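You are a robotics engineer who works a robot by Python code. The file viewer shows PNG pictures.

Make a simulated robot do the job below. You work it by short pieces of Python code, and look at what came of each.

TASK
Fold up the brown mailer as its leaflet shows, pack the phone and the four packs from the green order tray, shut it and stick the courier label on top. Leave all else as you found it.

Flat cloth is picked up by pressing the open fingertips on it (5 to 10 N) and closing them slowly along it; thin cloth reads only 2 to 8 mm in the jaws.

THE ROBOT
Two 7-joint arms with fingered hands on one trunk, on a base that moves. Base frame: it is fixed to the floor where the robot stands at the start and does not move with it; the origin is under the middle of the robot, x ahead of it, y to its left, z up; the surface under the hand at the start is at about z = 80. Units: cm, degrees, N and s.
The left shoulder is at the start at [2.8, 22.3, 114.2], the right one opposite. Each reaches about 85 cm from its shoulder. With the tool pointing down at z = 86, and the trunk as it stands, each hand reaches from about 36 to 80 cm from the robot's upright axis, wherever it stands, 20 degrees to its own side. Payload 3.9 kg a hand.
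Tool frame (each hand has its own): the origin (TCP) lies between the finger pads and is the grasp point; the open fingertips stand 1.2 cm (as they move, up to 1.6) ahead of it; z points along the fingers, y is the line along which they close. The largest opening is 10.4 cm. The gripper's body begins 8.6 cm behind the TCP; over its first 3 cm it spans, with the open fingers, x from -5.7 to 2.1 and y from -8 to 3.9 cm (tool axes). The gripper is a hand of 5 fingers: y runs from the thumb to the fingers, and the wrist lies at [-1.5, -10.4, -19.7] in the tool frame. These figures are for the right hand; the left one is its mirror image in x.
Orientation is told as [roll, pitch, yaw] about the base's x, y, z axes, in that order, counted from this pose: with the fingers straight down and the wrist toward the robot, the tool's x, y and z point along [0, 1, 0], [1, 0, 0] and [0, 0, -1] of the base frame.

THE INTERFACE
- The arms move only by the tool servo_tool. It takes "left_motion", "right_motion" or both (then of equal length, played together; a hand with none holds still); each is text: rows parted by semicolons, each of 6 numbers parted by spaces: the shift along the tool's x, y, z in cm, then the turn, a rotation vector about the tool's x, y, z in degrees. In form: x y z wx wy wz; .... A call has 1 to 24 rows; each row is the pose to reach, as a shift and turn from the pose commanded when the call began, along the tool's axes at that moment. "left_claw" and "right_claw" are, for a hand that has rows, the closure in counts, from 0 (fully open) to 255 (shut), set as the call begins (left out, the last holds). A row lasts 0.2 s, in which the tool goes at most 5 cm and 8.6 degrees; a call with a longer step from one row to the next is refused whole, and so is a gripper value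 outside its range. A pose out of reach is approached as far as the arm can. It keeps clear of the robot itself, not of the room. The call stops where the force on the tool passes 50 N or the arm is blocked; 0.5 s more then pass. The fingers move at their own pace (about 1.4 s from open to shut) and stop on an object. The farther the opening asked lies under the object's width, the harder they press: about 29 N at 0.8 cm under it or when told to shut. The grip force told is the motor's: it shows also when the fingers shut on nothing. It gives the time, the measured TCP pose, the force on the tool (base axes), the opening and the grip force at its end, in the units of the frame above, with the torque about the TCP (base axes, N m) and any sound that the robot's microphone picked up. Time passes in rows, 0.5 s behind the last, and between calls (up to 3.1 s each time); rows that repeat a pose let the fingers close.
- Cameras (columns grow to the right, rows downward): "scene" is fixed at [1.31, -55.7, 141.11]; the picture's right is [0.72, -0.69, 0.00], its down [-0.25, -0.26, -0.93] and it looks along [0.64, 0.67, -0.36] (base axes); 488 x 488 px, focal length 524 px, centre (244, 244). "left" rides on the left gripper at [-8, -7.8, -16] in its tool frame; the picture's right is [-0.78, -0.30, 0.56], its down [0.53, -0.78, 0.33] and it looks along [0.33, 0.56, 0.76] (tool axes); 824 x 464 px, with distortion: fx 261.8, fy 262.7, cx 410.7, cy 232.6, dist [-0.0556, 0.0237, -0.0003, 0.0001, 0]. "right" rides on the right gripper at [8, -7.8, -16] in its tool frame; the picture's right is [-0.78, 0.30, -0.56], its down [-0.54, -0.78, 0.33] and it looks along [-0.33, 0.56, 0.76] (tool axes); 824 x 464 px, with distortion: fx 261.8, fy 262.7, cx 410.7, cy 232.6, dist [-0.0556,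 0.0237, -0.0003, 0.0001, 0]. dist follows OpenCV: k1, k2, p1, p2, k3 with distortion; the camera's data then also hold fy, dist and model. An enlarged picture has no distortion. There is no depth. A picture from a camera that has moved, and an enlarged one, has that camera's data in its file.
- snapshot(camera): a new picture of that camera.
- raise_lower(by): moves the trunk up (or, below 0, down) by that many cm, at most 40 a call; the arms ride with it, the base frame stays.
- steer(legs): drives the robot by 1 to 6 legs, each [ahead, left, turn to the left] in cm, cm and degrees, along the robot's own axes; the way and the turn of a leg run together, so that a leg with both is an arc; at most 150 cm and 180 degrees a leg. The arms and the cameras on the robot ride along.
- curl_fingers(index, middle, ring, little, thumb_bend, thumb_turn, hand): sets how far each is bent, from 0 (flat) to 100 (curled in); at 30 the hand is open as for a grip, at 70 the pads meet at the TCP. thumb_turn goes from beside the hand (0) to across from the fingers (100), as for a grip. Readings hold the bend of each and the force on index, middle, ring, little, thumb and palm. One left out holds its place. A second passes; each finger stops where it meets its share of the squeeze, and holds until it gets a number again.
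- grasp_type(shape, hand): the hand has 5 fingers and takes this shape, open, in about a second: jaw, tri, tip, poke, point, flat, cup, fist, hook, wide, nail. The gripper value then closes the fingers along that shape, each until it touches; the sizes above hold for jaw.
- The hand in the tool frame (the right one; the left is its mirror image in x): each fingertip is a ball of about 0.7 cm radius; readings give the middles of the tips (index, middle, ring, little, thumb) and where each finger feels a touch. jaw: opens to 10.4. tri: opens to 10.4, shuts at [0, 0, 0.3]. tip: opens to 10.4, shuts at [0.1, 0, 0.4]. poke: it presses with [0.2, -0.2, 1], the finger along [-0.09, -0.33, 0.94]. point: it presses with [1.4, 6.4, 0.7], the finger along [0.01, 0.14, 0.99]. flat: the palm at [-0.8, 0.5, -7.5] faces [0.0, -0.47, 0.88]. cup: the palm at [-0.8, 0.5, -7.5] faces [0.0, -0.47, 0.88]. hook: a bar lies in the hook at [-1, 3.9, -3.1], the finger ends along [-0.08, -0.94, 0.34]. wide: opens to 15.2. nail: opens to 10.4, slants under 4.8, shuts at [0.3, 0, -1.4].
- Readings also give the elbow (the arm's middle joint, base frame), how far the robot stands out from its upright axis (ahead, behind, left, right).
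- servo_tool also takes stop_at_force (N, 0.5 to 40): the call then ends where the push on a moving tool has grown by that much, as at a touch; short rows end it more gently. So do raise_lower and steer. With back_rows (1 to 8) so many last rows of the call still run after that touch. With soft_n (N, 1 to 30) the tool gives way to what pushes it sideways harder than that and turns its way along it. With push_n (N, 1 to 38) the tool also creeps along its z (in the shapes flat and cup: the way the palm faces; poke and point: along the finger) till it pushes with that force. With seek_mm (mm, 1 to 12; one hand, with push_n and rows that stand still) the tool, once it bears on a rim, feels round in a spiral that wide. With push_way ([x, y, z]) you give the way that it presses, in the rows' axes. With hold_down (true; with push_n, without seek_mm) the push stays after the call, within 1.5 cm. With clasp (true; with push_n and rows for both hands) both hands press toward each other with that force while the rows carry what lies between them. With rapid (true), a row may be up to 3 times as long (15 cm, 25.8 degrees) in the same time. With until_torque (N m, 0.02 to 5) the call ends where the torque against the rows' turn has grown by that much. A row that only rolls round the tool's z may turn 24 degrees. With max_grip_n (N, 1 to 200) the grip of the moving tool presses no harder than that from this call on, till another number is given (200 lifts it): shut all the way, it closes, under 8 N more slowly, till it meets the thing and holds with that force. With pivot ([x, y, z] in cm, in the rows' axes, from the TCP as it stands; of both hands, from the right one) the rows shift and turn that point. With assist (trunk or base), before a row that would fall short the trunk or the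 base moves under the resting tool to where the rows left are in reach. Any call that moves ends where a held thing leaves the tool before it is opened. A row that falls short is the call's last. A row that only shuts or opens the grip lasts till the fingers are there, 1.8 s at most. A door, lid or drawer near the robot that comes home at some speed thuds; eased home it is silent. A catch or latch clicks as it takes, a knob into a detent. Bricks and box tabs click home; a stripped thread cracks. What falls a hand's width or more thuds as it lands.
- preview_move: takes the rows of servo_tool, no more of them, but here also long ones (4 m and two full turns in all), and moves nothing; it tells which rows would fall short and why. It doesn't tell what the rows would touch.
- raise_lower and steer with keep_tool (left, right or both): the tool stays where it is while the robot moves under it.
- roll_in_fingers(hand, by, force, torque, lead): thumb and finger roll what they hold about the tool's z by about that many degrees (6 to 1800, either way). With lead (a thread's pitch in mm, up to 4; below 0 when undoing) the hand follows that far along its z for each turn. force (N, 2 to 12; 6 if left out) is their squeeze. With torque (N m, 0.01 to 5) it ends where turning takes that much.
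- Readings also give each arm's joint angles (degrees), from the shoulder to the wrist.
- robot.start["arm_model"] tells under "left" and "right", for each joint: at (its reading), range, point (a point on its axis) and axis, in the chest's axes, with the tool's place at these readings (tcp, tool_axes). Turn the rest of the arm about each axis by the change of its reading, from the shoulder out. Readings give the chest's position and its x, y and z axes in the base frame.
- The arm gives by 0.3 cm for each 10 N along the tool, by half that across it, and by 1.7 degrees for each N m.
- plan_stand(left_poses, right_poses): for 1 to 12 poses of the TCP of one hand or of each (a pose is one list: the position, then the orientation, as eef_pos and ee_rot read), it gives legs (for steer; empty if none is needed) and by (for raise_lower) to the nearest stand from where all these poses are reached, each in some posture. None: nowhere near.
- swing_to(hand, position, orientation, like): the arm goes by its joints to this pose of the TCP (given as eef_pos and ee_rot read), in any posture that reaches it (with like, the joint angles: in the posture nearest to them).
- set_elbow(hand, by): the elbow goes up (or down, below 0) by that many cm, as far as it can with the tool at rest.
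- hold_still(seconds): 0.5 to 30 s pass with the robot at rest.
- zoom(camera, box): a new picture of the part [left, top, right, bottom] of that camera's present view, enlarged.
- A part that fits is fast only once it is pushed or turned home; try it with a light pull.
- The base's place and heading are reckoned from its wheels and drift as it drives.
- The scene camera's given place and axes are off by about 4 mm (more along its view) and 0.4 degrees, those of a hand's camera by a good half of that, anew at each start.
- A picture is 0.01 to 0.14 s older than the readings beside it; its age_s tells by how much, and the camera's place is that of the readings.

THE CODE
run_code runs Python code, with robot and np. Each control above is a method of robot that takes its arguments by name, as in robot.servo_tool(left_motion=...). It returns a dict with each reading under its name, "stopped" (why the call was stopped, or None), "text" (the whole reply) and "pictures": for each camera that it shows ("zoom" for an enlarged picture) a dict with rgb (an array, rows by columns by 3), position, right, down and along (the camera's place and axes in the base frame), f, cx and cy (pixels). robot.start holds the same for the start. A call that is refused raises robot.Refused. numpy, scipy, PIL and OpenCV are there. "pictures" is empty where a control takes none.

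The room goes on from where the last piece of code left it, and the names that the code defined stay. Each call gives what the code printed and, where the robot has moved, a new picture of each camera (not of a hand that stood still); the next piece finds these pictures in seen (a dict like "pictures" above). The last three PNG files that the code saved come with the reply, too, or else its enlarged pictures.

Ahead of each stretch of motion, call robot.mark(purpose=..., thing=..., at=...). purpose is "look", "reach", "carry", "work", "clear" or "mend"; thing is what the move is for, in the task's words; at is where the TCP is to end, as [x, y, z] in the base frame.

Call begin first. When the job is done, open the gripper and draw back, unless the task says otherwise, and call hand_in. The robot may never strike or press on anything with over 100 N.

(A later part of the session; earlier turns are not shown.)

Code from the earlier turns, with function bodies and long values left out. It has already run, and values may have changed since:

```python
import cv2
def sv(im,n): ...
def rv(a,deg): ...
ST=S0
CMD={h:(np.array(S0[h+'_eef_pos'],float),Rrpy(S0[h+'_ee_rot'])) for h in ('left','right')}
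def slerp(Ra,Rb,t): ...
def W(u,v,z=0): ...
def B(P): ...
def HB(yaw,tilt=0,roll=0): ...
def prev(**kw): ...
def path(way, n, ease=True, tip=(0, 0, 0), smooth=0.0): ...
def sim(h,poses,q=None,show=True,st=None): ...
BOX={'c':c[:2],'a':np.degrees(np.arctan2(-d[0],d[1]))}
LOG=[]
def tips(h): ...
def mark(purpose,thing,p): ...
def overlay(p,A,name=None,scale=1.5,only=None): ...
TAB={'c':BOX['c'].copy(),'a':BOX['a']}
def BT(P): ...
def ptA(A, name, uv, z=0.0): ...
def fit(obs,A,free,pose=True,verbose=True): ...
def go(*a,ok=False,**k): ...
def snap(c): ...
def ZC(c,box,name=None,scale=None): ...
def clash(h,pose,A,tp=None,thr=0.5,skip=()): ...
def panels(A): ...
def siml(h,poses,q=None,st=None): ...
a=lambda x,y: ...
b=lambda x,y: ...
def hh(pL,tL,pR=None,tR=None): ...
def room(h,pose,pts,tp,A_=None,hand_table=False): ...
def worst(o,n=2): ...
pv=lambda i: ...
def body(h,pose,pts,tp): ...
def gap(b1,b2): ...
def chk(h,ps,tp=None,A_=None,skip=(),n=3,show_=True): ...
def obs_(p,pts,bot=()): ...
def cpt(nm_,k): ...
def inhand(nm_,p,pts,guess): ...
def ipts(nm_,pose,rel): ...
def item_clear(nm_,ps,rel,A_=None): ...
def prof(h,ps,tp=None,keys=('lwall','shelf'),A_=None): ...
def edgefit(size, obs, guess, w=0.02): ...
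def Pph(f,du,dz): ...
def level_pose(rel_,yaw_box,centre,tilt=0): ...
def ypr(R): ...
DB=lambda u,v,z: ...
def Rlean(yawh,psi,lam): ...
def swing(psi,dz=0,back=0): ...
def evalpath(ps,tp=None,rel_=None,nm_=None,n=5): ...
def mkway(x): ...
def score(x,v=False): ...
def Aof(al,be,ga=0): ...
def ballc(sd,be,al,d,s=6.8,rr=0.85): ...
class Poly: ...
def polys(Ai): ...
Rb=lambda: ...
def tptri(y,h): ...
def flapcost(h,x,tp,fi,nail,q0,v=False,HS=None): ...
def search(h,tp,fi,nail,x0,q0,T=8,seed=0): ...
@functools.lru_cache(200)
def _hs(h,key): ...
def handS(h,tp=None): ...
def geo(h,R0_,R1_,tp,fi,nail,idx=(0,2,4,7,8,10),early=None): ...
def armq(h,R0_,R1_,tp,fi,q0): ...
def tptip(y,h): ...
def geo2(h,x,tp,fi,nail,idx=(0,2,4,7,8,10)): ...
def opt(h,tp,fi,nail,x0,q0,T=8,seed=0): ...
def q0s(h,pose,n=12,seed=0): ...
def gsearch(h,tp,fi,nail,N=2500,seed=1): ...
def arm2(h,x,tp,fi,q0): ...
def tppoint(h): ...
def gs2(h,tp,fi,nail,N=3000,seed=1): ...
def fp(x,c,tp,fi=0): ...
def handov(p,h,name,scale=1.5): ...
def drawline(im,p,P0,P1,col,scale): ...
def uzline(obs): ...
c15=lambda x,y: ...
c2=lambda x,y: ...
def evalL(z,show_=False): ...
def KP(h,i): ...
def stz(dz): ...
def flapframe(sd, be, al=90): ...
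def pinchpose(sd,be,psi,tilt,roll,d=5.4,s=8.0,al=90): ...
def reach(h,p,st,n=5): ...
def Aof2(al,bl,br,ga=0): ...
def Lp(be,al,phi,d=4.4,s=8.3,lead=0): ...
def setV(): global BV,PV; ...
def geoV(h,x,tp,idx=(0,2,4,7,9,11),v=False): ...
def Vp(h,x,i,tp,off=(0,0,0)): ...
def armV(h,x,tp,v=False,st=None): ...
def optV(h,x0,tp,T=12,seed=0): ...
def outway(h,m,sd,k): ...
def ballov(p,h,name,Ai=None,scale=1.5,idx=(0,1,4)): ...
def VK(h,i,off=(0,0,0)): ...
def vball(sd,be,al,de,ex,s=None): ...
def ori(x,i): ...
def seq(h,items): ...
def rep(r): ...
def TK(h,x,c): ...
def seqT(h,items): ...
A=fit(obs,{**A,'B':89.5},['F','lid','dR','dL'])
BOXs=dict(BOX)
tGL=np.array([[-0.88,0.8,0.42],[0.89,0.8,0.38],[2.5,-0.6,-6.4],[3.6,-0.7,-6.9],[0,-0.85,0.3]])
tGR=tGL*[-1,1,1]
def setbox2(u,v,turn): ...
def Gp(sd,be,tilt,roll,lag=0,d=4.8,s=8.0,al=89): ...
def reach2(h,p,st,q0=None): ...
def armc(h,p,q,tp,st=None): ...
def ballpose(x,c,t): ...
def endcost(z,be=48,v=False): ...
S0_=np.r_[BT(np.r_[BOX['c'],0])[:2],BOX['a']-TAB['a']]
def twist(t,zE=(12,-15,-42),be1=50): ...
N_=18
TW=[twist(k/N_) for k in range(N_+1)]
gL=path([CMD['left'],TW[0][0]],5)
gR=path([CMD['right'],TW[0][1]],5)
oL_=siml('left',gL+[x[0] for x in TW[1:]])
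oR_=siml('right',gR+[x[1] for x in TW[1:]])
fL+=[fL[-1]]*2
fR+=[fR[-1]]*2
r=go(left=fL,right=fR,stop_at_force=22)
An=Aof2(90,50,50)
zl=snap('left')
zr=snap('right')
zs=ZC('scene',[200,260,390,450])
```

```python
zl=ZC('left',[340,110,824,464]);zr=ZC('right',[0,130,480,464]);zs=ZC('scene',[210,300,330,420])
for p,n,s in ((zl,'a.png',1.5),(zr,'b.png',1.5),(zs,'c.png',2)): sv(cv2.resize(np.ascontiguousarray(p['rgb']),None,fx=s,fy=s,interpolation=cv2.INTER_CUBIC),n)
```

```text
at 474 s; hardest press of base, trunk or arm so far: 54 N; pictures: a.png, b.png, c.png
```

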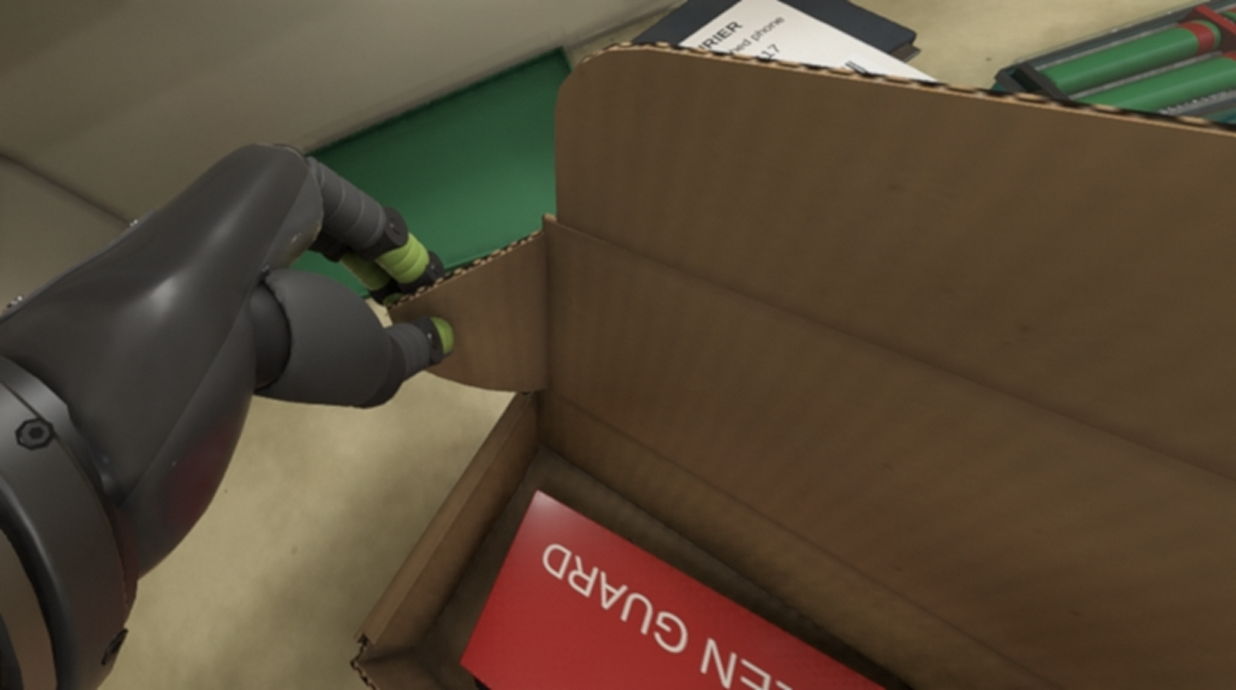

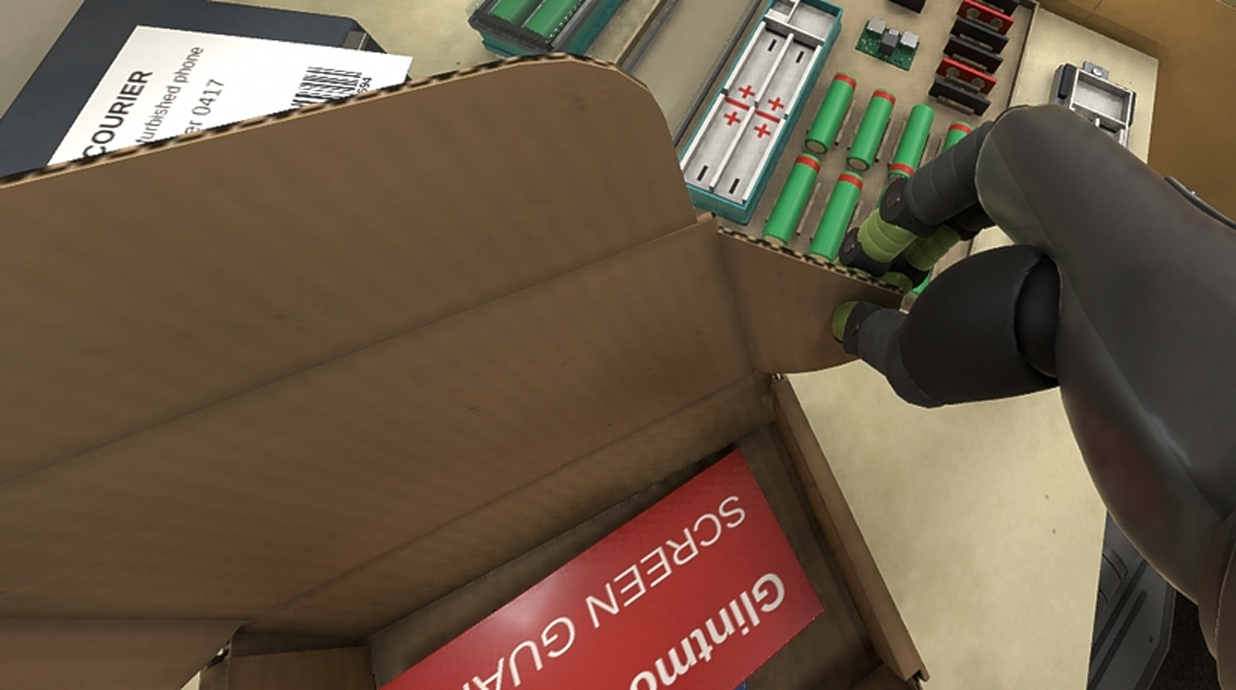

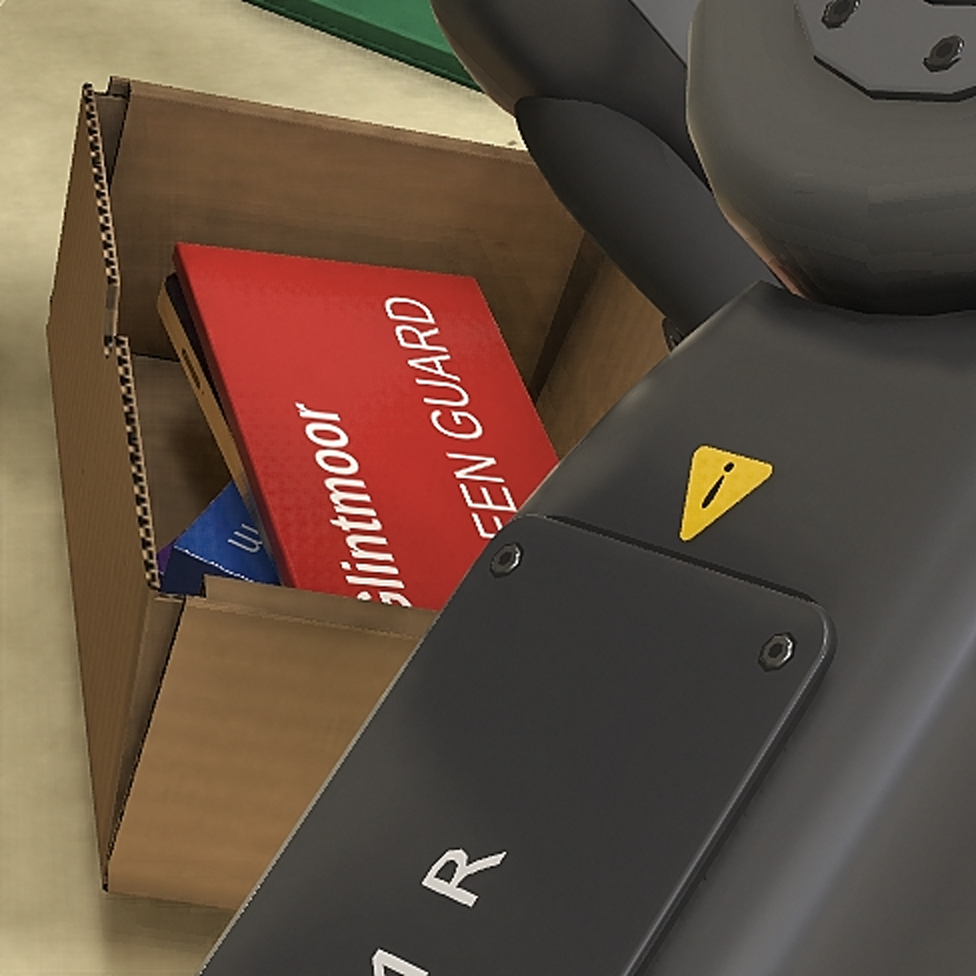

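```python
obs=[(zl,'F',(-13.45,10.5),a(354,662)),(zl,'SL',(-6.55,17.95),a(356,640)),(zl,'dL',(23,15.85),a(388,311)),(zl,'dL',(25.15,9.72),a(544,236)),(zl,'lid',(25.9,9.72),a(544,220)),(zl,'dL',(13.7,9.72),a(549,389)),(zl,'tuck',(32.3,7.1),a(632,48)),
(zr,'SR',(-6.55,-17.95),a(927,677)),(zr,'dR',(25.15,-9.72),a(718,232)),(zr,'lid',(25.9,-9.72),a(715,219)),(zr,'dR',(23,-15.85),a(903,296)),(zr,'dR',(13.7,-9.72),a(758,371)),(zr,'dL',(13.7,9.72),a(244,621)),(zr,'tuck',(32.3,-7.1),a(566,59)),(zr,'base',(6.3,10.1),a(371,636)),
(zs,'SR',(-6.55,-10.8),b(107,886)),(zs,'SR',(-6.55,-17.95),b(186,598)),(zs,'F',(-13.45,10.5),b(91,86)),(zs,'F',(-13.45,-10.5),b(156,587)),(zs,'F',(-6.45,10.5),b(50,325)),(zs,'F',(-13.45,-1.07),b(124,338))]
BOXn=dict(BOX);BOX['c']=BOX['c']+DB(-4,0,0)[:2]
At=fit(obs,{**Aof2(90,50,50),'tilt':15,'z':1.7,'roll':0},['F','lid','dR','dL','tilt','z','roll','tuck'])
overlay(zl,At,'a.png',1.5);overlay(zr,At,'b.png',1.5);overlay(zs,At,'c.png',2)
P=panels(At);print(P['base'].round(2));print(B(tips('left'))[[0,1,4]].round(2),B(tips('right'))[[0,1,4]].round(2))
```

```text
box at [  8.39 -10.93] turn -43.3 {'F': np.float64(84.6), 'lid': np.float64(-4.1), 'dR': np.float64(39.0), 'dL': np.float64(48.5), 'tilt': np.float64(15.1), 'z': np.float64(1.6), 'roll': np.float64(0.6), 'tuck': np.float64(5.4)} res [0.18 0.09 0.19 0.12 0.11 0.34 0.38 0.46 0.21 0.22 0.18 0.19 0.48 0.57
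 0.49 0.18 0.06 0.28 0.05 0.2  0.14]
[[-6.190e+00 -1.082e+01  3.340e+00]
 [ 6.260e+00 -1.078e+01 -1.000e-02]
 [ 6.260e+00  1.082e+01  2.300e-01]
 [-6.190e+00  1.078e+01  3.590e+00]]
[[ 8.62 12.76 15.51]
 [ 7.54 13.81 15.16]
 [ 7.4  12.43 15.44]] [[  9.29 -13.27  15.39]
 [  8.18 -14.45  14.78]
 [  7.97 -13.11  15.38]]
at 474 s; hardest press of base, trunk or arm so far: 54 N; pictures: a.png, b.png, c.png
```

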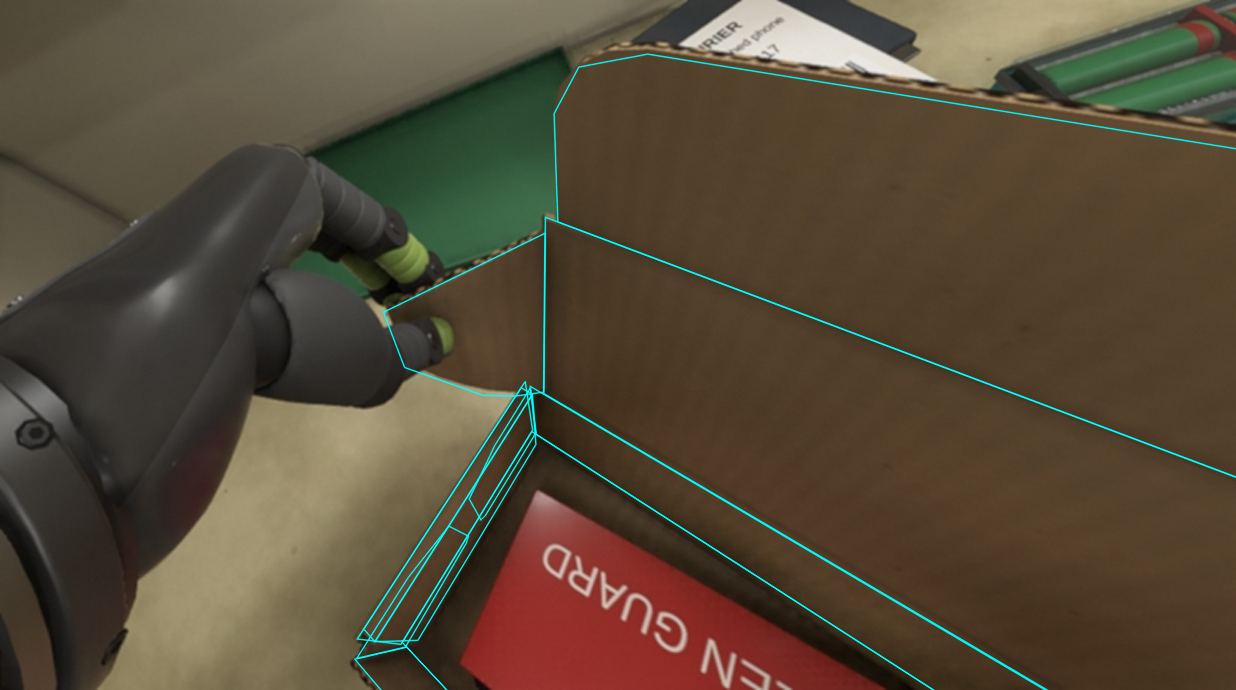

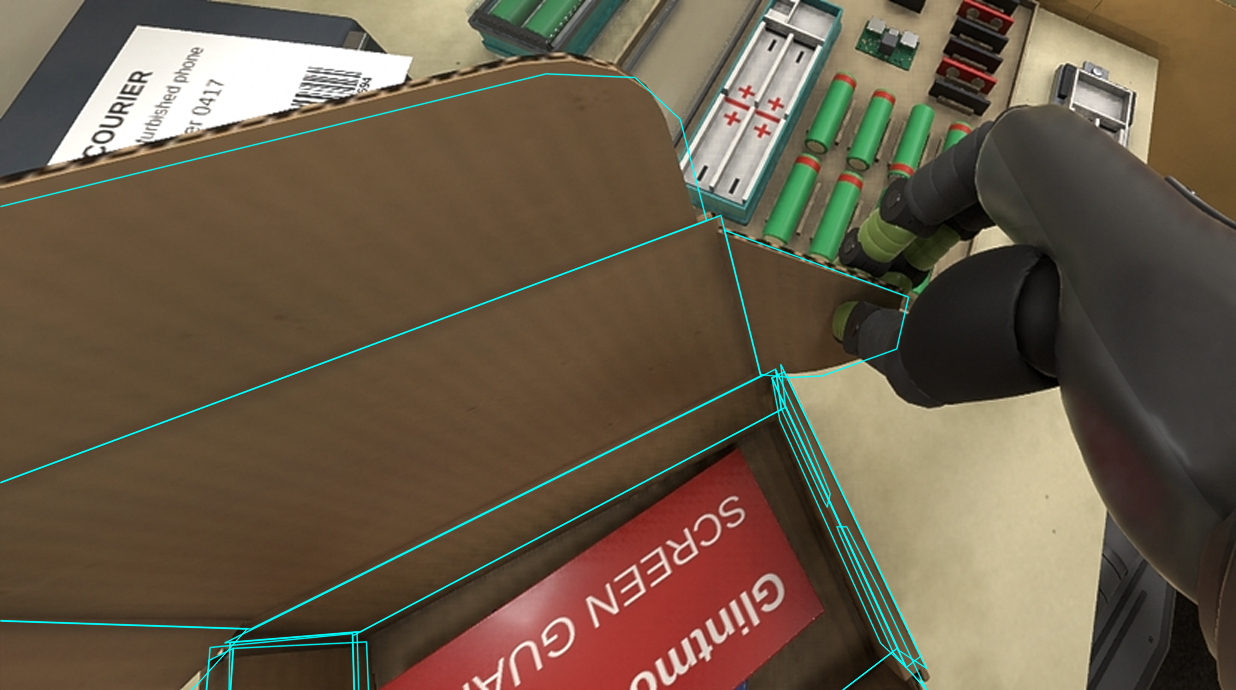

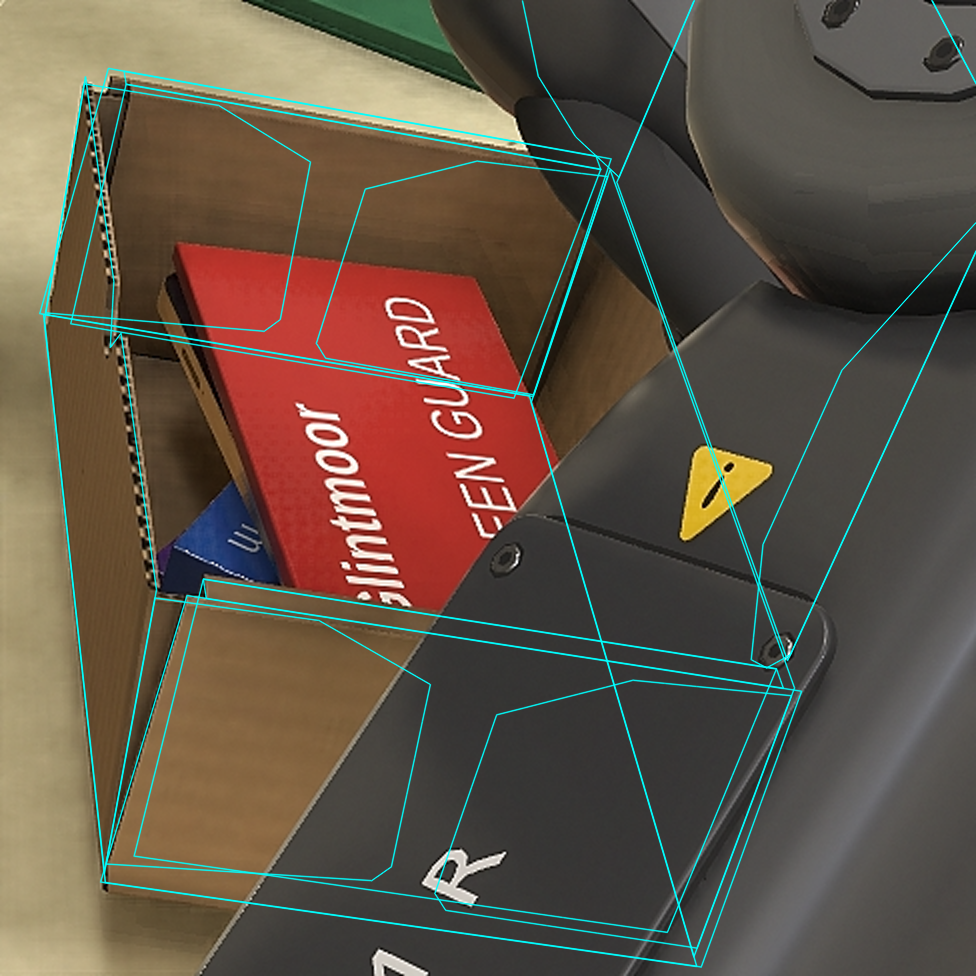

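```python
print(ypr(CMD['left'][1]),ypr(CMD['right'][1]),B(CMD['left'][0]),B(CMD['right'][0]))
pv=np.array([0,0,0.35])
def down(h,t,R1,extra):
    p,R=CMD[h];c=B(p+R@pv);e=0.5*t+0.5*(3*t*t-2*t**3)
    c2=np.array([6.4,0,0])+rv([0,1,0],-15*e)@(c-[6.4,0,0])+np.array(extra)*e+[0,0,0.2*min(1,4*t)]
    Rn=slerp(R,R1,e);return (W(*c2)-Rn@pv,Rn)
RL1=HB(50,-3,-13);RR1=HB(-41,-15,20)
sdL=[down('left',k/10,RL1,(-0.55,0.1,-0.1)) for k in range(1,11)];sdR=[down('right',k/10,RR1,(-0.9,0.3,-0.1)) for k in range(1,11)]
print(B(sdL[-1][0]+sdL[-1][1]@pv),B(sdR[-1][0]+sdR[-1][1]@pv))
chk('left',sdL,tGL,None,n=3);chk('right',sdR,tGR,None,n=3);print(hh(sdL[-1],tGL,sdR[-1],tGR))
```

```text
[ 53.3  -0.  -13. ] [-50.7 -10.   20. ] [ 7.73579219 12.47085877 15.54294262] [  8.32633044 -13.4093577   15.5258089 ]
[ 3.26670082 12.52379791 15.1459856 ] [  3.47709792 -12.98766463  15.29614355]
  chk left l [106  84 -63 113  77 -90  64] e0.0 sw 72 el [ 43  35 101] lwall/elbow 1.1 shelf/palm 7.4 printer/index 13.2
  chk left m [106  84 -63 113  77 -90  64] e0.0 sw 72 el [ 43  35 101] lwall/elbow 1.1 shelf/palm 7.4 printer/index 13.2
  chk right l [138 -12 -90  89 -82  97 -19] e0.0 sw -119 el [ 37 -36 118] btray2/index 11.4 btray/middle 12.1 btray/middleM 13.1
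  chk right m [139 -12 -91  89 -81  96 -19] e0.0 sw -121 el [ 37 -36 118] btray2/index 11.4 btray/middle 12.1 btray/middleM 13.1
('cam', 'cam', 9.2)
at 474 s; hardest press of base, trunk or arm so far: 54 N; pictures: scene
```

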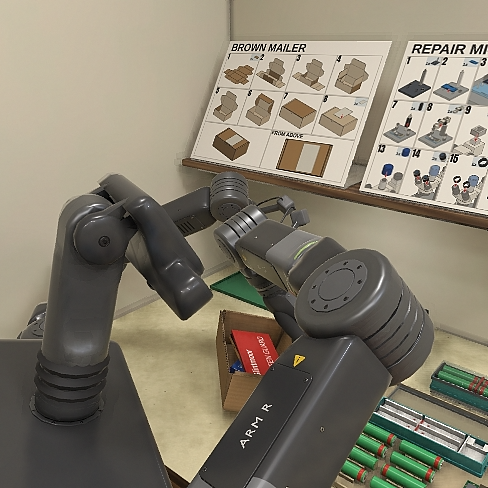

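```python
for x in [(50,-3,-13),(50,-3,-5),(50,-8,-5),(46,-8,-3),(52,-6,2),(46,-12,-8)]:
    ps_=[down('left',k/10,HB(*x),(-0.55,0.1,-0.1)) for k in range(1,11)];oo=siml('left',ps_);om=sim('left',ps_,show=False)
    print(x,oo[-1][0].round(),worst(room('left',ps_[-1],oo[-1][2],tGL,Aof2(90,50,50)),5),'| m',worst(room('left',ps_[-1],om[-1][2],tGL),1))
l=[l for l in LOG if any('leant' in k for k in l)][0];print(BT(np.array(l['left_elbow'])),l['left_joint angles'])
print(sorted([(round(BT(np.array(l['left_elbow']))[1],1),i) for i,l in enumerate(LOG) if 'left_elbow' in l])[-8:],BT(np.array(ST['left_elbow'])))
```

```text
(50, -3, -13) [106.  84. -63. 113.  77. -90.  64.] dL/thumb -0.1 lwall/elbow 1.1 lid/index 2.7 tuck/indexM 4.2 SL/thumb 7.1 | m lwall/elbow 1.1
(50, -3, -5) [108.  79. -64. 113.  73. -99.  62.] dL/thumb -0.1 lid/index 2.7 lwall/elbow 2.9 tuck/palm 3.4 SL/thumb 7.1 | m lwall/elbow 2.9
(50, -8, -5) [ 109.   77.  -65.  108.   76. -101.   60.] dL/thumb -0.1 lid/index 2.6 lwall/elbow 3.6 tuck/palm 3.6 SL/index 7.1 | m lwall/elbow 3.6
(46, -8, -3) [ 109.   76.  -65.  108.   76. -101.   56.] dL/thumb -0.1 lid/index 2.6 tuck/palm 3.2 lwall/elbow 3.8 SL/index 7.1 | m lwall/elbow 3.8
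(52, -6, 2) [ 117.   74.  -74.  109.   72. -105.   62.] dL/thumb -0.1 tuck/palm 2.3 lid/index 2.7 lwall/elbow 4.8 SL/index 7.0 | m lwall/elbow 5.1
(46, -12, -8) [108.  77. -63. 104.  82. -99.  54.] dL/thumb -0.2 lid/index 2.6 lwall/elbow 3.4 tuck/indexM 4.1 SL/index 7.1 | m lwall/elbow 3.4
[-26.57026119  24.53877177  16.98      ] [55.7, 24.8, -17.6, 107.0, 32.7, -109.4, 22.4]
[(np.float64(23.5), 63), (np.float64(23.5), 64), (np.float64(23.5), 65), (np.float64(23.5), 66), (np.float64(23.5), 67), (np.float64(23.5), 68), (np.float64(23.7), 0), (np.float64(24.5), 1)] [-2.86876973 20.07583523 21.38      ]
at 474 s; hardest press of base, trunk or arm so far: 54 N; pictures: none, as the robot has not moved
```

```python
RL1=HB(49,-5,-7)
sdL=[down('left',k/12,RL1,(-0.55,0.1,-0.05)) for k in range(1,13)];sdR=[down('right',k/12,RR1,(-0.9,0.3,-0.15)) for k in range(1,13)]
sdL+=[sdL[-1]]*2;sdR+=[sdR[-1]]*2
mark('mend','brown mailer, tipped onto its rear edge',sdL[-1][0])
r=go(left=sdL,right=sdR,stop_at_force=20)
BOX['c']=BOX['c']+DB(-0.15,0,0)[:2];rep(r);An=Aof2(90,50,47)
zl=snap('left');zr=snap('right');zs=ZC('scene',[200,260,390,450])
overlay(zl,An,'a.png',1.5);overlay(zr,An,'b.png',1.5);overlay(zs,An,'c.png',2)
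```

```text
[left off [-0.07 -0.03  0.2 ] 0.5 deg]
  [right off [-0.03 -0.07 -0.  ] 0.5 deg]
t 477.4 stopped=None
 L box[ 3.22 12.51 15.74] rot[-7.5, 4.7, 10.4] F[0.6, 1.4, 5.3] T[-0.05, -0.06, -0.02] open 0.02 grip 21.6 ff[10.8, 10.7, 0.0, 0.1, 20.4, 0.1]
    q[107  80 -63 111  76 -97  61] elbow[44.85, 33.73, 101.25]
 R box[  3.49 -13.21  15.56] rot[20.3, 13.7, -73.9] F[-2.1, -3.9, 0.9] T[-0.06, 0.03, -0.14] open 0.00 grip 21.7 ff[17.8, 7.7, 0.1, 0.0, 21.9, 0.0]
    q[140 -12 -91  89 -81  96 -19] elbow[36.89, -35.86, 118.53]
 extra {'left_mean force': [0.96, 1.26, 4.24], 'left_touch': [[-0.71, 0.31, 0.45], [0.84, 0.06, 0.33], None, None, [-0.26, -0.11, 0.32]], 'right_mean force': [-1.53, -3.43, 0.31], 'right_touch': [[1.09, 0.21, 0.54], [-0.41, 0.12, 0.7], None, None, [0.29, -0.28, 0.23]], "left joints allow a turn about the tool's z of": [130.0, -110.0], "right joints allow a turn about the tool's z of": [20.0, -230.0], 'hardest press of base, trunk or arm so far': '54 N', 'stops so far': 1}
[[-0.72, 0.68, 0.4], [0.84, 0.52, 0.4], [2.46, -0.39, -6.62], [3.72, -0.58, -7.14], [-0.37, -0.58, 0.27]] [[0.96, 0.53, 0.42], [-0.66, 0.46, 0.28], [-2.55, -0.36, -6.52], [-3.71, -0.61, -7.1], [0.39, -0.69, 0.26]]
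[[ 4.37 12.49 15.38]
 [ 3.27 11.79 15.57]] [[  4.66 -12.66  15.38]
 [  3.34 -12.44  15.62]] [[-0.71, 0.31, 0.45], [0.84, 0.06, 0.33], None, None, [-0.26, -0.11, 0.32]] [[1.09, 0.21, 0.54], [-0.41, 0.12, 0.7], None, None, [0.29, -0.28, 0.23]]
mean F box [-0.02  1.58  4.24] [ 0.91 -3.64  0.31]
at 477 s; hardest press of base, trunk or arm so far: 54 N; pictures: scene, right, left, a.png, b.png, c.png
```

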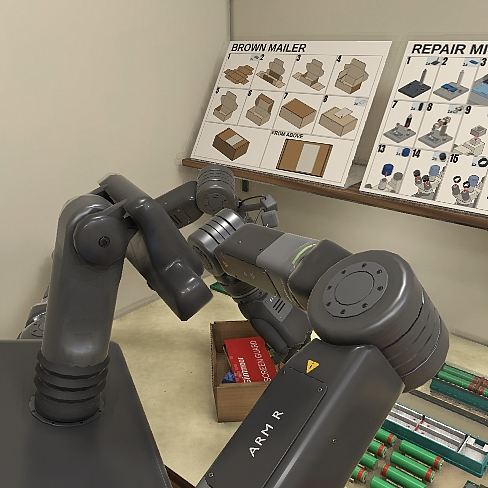

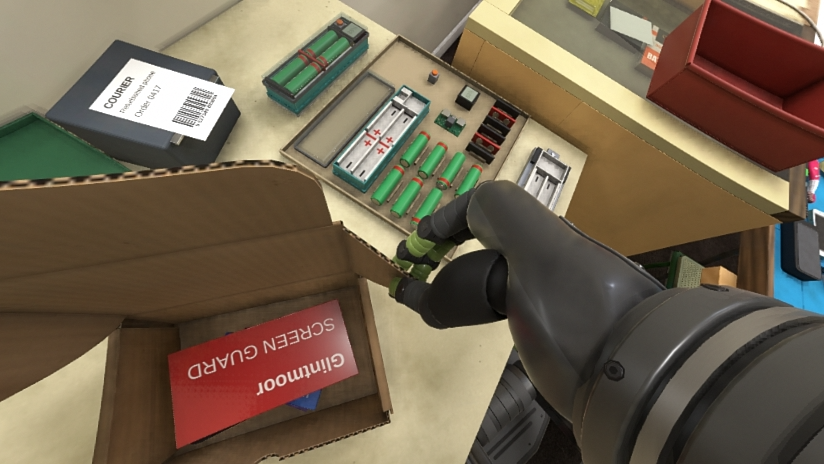

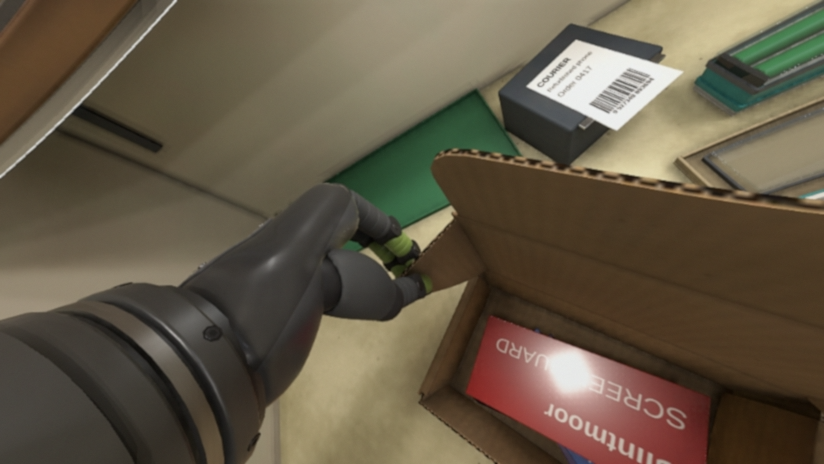

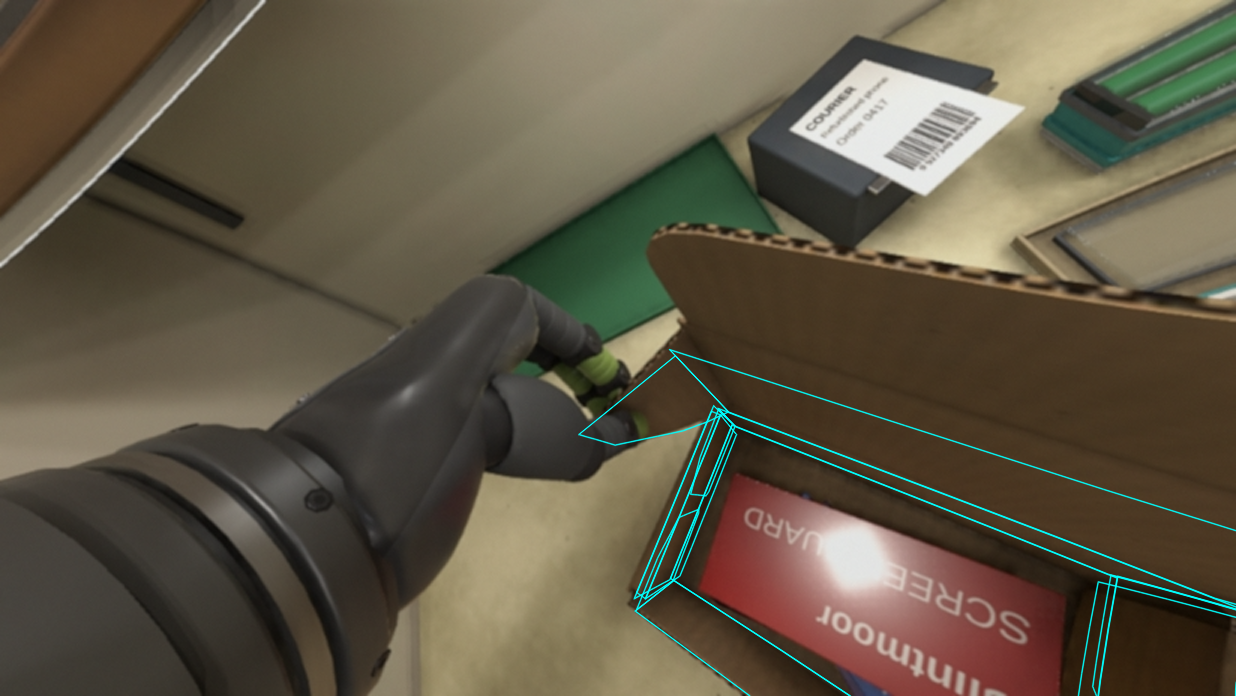

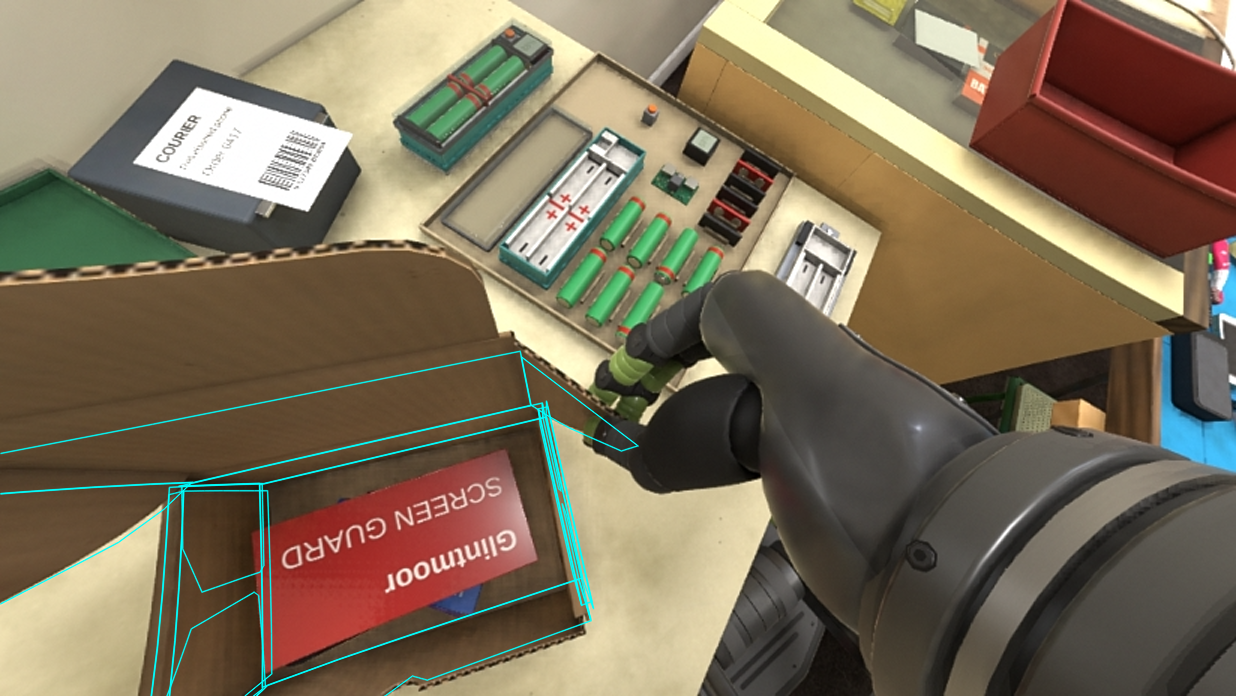

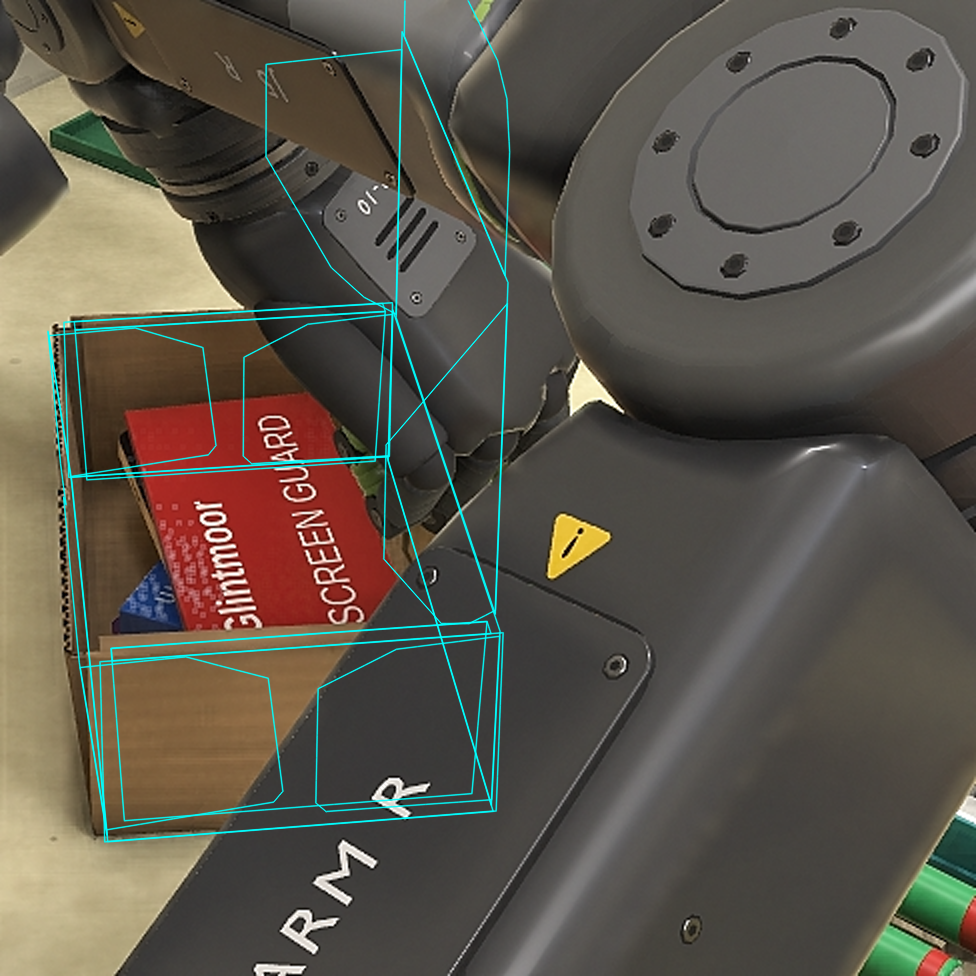

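```python
LAB3l=ZC('left',[490,15,700,175]);LAB3r=ZC('right',[40,30,260,180])
zl=ZC('left',[370,130,824,464]);zr=ZC('right',[0,140,460,464]);zs=ZC('scene',[200,305,320,425])
for p,n,s in ((zl,'a.png',1.5),(zr,'b.png',1.5),(zs,'c.png',2)): sv(cv2.resize(np.ascontiguousarray(p['rgb']),None,fx=s,fy=s,interpolation=cv2.INTER_CUBIC),n)
```

```text
at 477 s; hardest press of base, trunk or arm so far: 54 N; pictures: a.png, b.png, c.png
```

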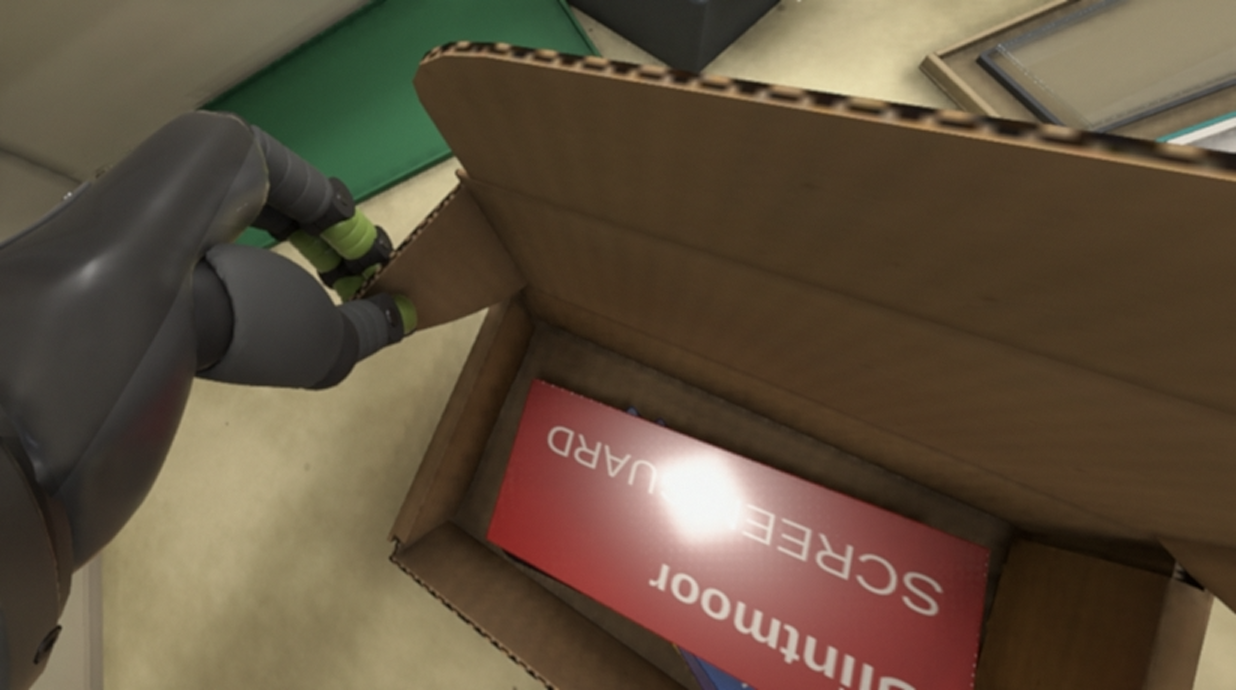

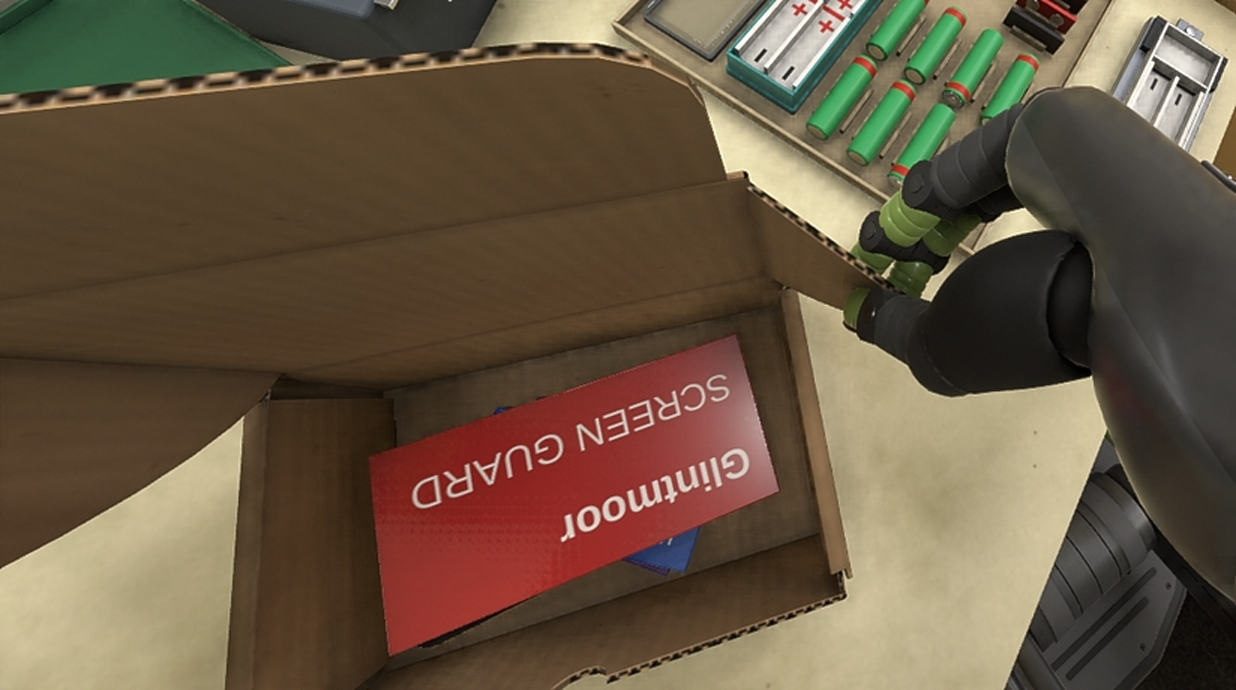

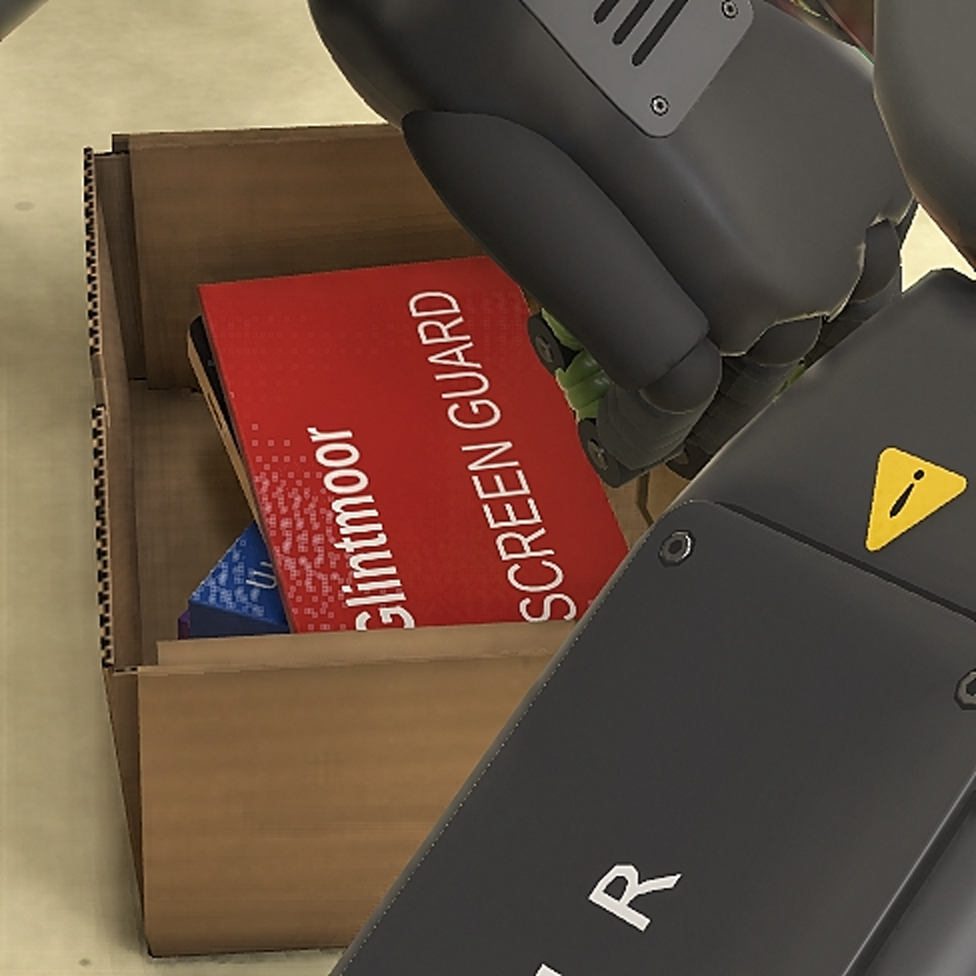

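```python
obs=[(zl,'F',(-13.45,10.5),a(392,556)),(zl,'SL',(-6.55,17.95),a(392,538)),(zl,'dL',(23,15.85),a(357,302)),(zl,'dL',(25.15,9.72),a(466,187)),(zl,'lid',(25.9,9.72),a(461,177)),(zl,'dL',(13.7,9.72),a(526,284)),(zl,'dR',(13.7,-9.72),a(1160,543)),(zl,'SR',(6.55,-17.95),a(1211,597)),
(zr,'SR',(-6.55,-17.95),a(847,575)),(zr,'F',(-13.45,-10.5),a(843,595)),(zr,'F',(-13.45,-1.07),a(607,676)),(zr,'dR',(25.15,-9.72),a(747,189)),(zr,'lid',(25.9,-9.72),a(745,179)),(zr,'dR',(23,-15.85),a(892,293)),(zr,'dR',(13.7,-9.72),a(772,277)),(zr,'dL',(13.7,9.72),a(280,372)),
(zs,'SR',(-6.55,-10.8),b(149,951)),(zs,'SR',(-6.55,-17.95),b(138,671)),(zs,'F',(-13.45,10.5),b(91,150)),(zs,'F',(-13.45,-10.5),b(110,668)),(zs,'F',(-13.45,-1.07),b(102,407)),(zs,'SL',(-6.55,17.95),b(113,139))]
At=fit(obs,{**Aof2(96,55,55),'tilt':0,'z':0,'roll':0},['F','lid','dR','dL','tilt','z','roll'])
A=fit(obs,{**Aof2(96,55,55),'tilt':0,'z':0,'roll':0},['F','lid','dR','dL','B'])
overlay(zl,A,'a.png',1.5);overlay(zr,A,'b.png',1.5)
print(B(tips('left'))[[0,1,4]].round(2),B(tips('right'))[[0,1,4]].round(2),ypr(CMD['left'][1]),ypr(CMD['right'][1]))
def onflap(Ai,nm,X):
    sd=1 if nm=='dL' else -1;O=ptA(Ai,nm,(13.55,sd*9.72));es=ptA(Ai,nm,(14.55,sd*9.72))-O;ed=ptA(Ai,nm,(13.55,sd*10.72))-O;n=ptA(Ai,nm,(13.55,sd*9.72),1)-O
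    return np.array([[(x-O)@es,(x-O)@ed,(x-O)@n] for x in X]).round(2)
print(onflap(A,'dL',B(tips('left'))[[0,1,4]]),onflap(A,'dR',B(tips('right'))[[0,1,4]]))
```

```text
box at [  8.41 -10.6 ] turn -45.4 {'F': np.float64(83.9), 'lid': np.float64(-5.5), 'dR': np.float64(42.9), 'dL': np.float64(60.6), 'tilt': np.float64(-0.2), 'z': np.float64(-0.1), 'roll': np.float64(-0.5)} res [0.24 0.16 0.66 0.31 0.35 0.27 0.51 1.23 0.1  0.06 0.2  0.15 0.18 0.92
 0.24 0.47 0.18 0.16 0.12 0.22 0.21 0.01]
box at [  8.28 -10.41] turn -45.3 {'F': np.float64(85.8), 'lid': np.float64(0.2), 'dR': np.float64(43.8), 'dL': np.float64(59.9), 'B': np.float64(85.5)} res [0.13 0.27 0.65 0.3  0.32 0.06 0.08 0.87 0.34 0.11 0.18 0.21 0.22 0.93
 0.16 0.14 0.39 0.32 0.17 0.16 0.17 0.31]
[[ 4.24 12.35 15.38]
 [ 2.94 13.2  15.19]
 [ 3.17 11.62 15.57]] [[  5.39 -12.77  15.38]
 [  4.38 -13.98  14.97]
 [  4.07 -12.6   15.62]] [51. -5. -7.] [-39. -15.  20.]
[[ 7.88  4.22 -0.59]
 [ 7.59  5.76 -0.67]
 [ 7.98  4.79  0.59]] [[ 7.95  3.74 -0.52]
 [ 7.48  5.29 -0.65]
 [ 8.1   4.53  0.57]]
at 477 s; hardest press of base, trunk or arm so far: 54 N; pictures: a.png, b.png
```

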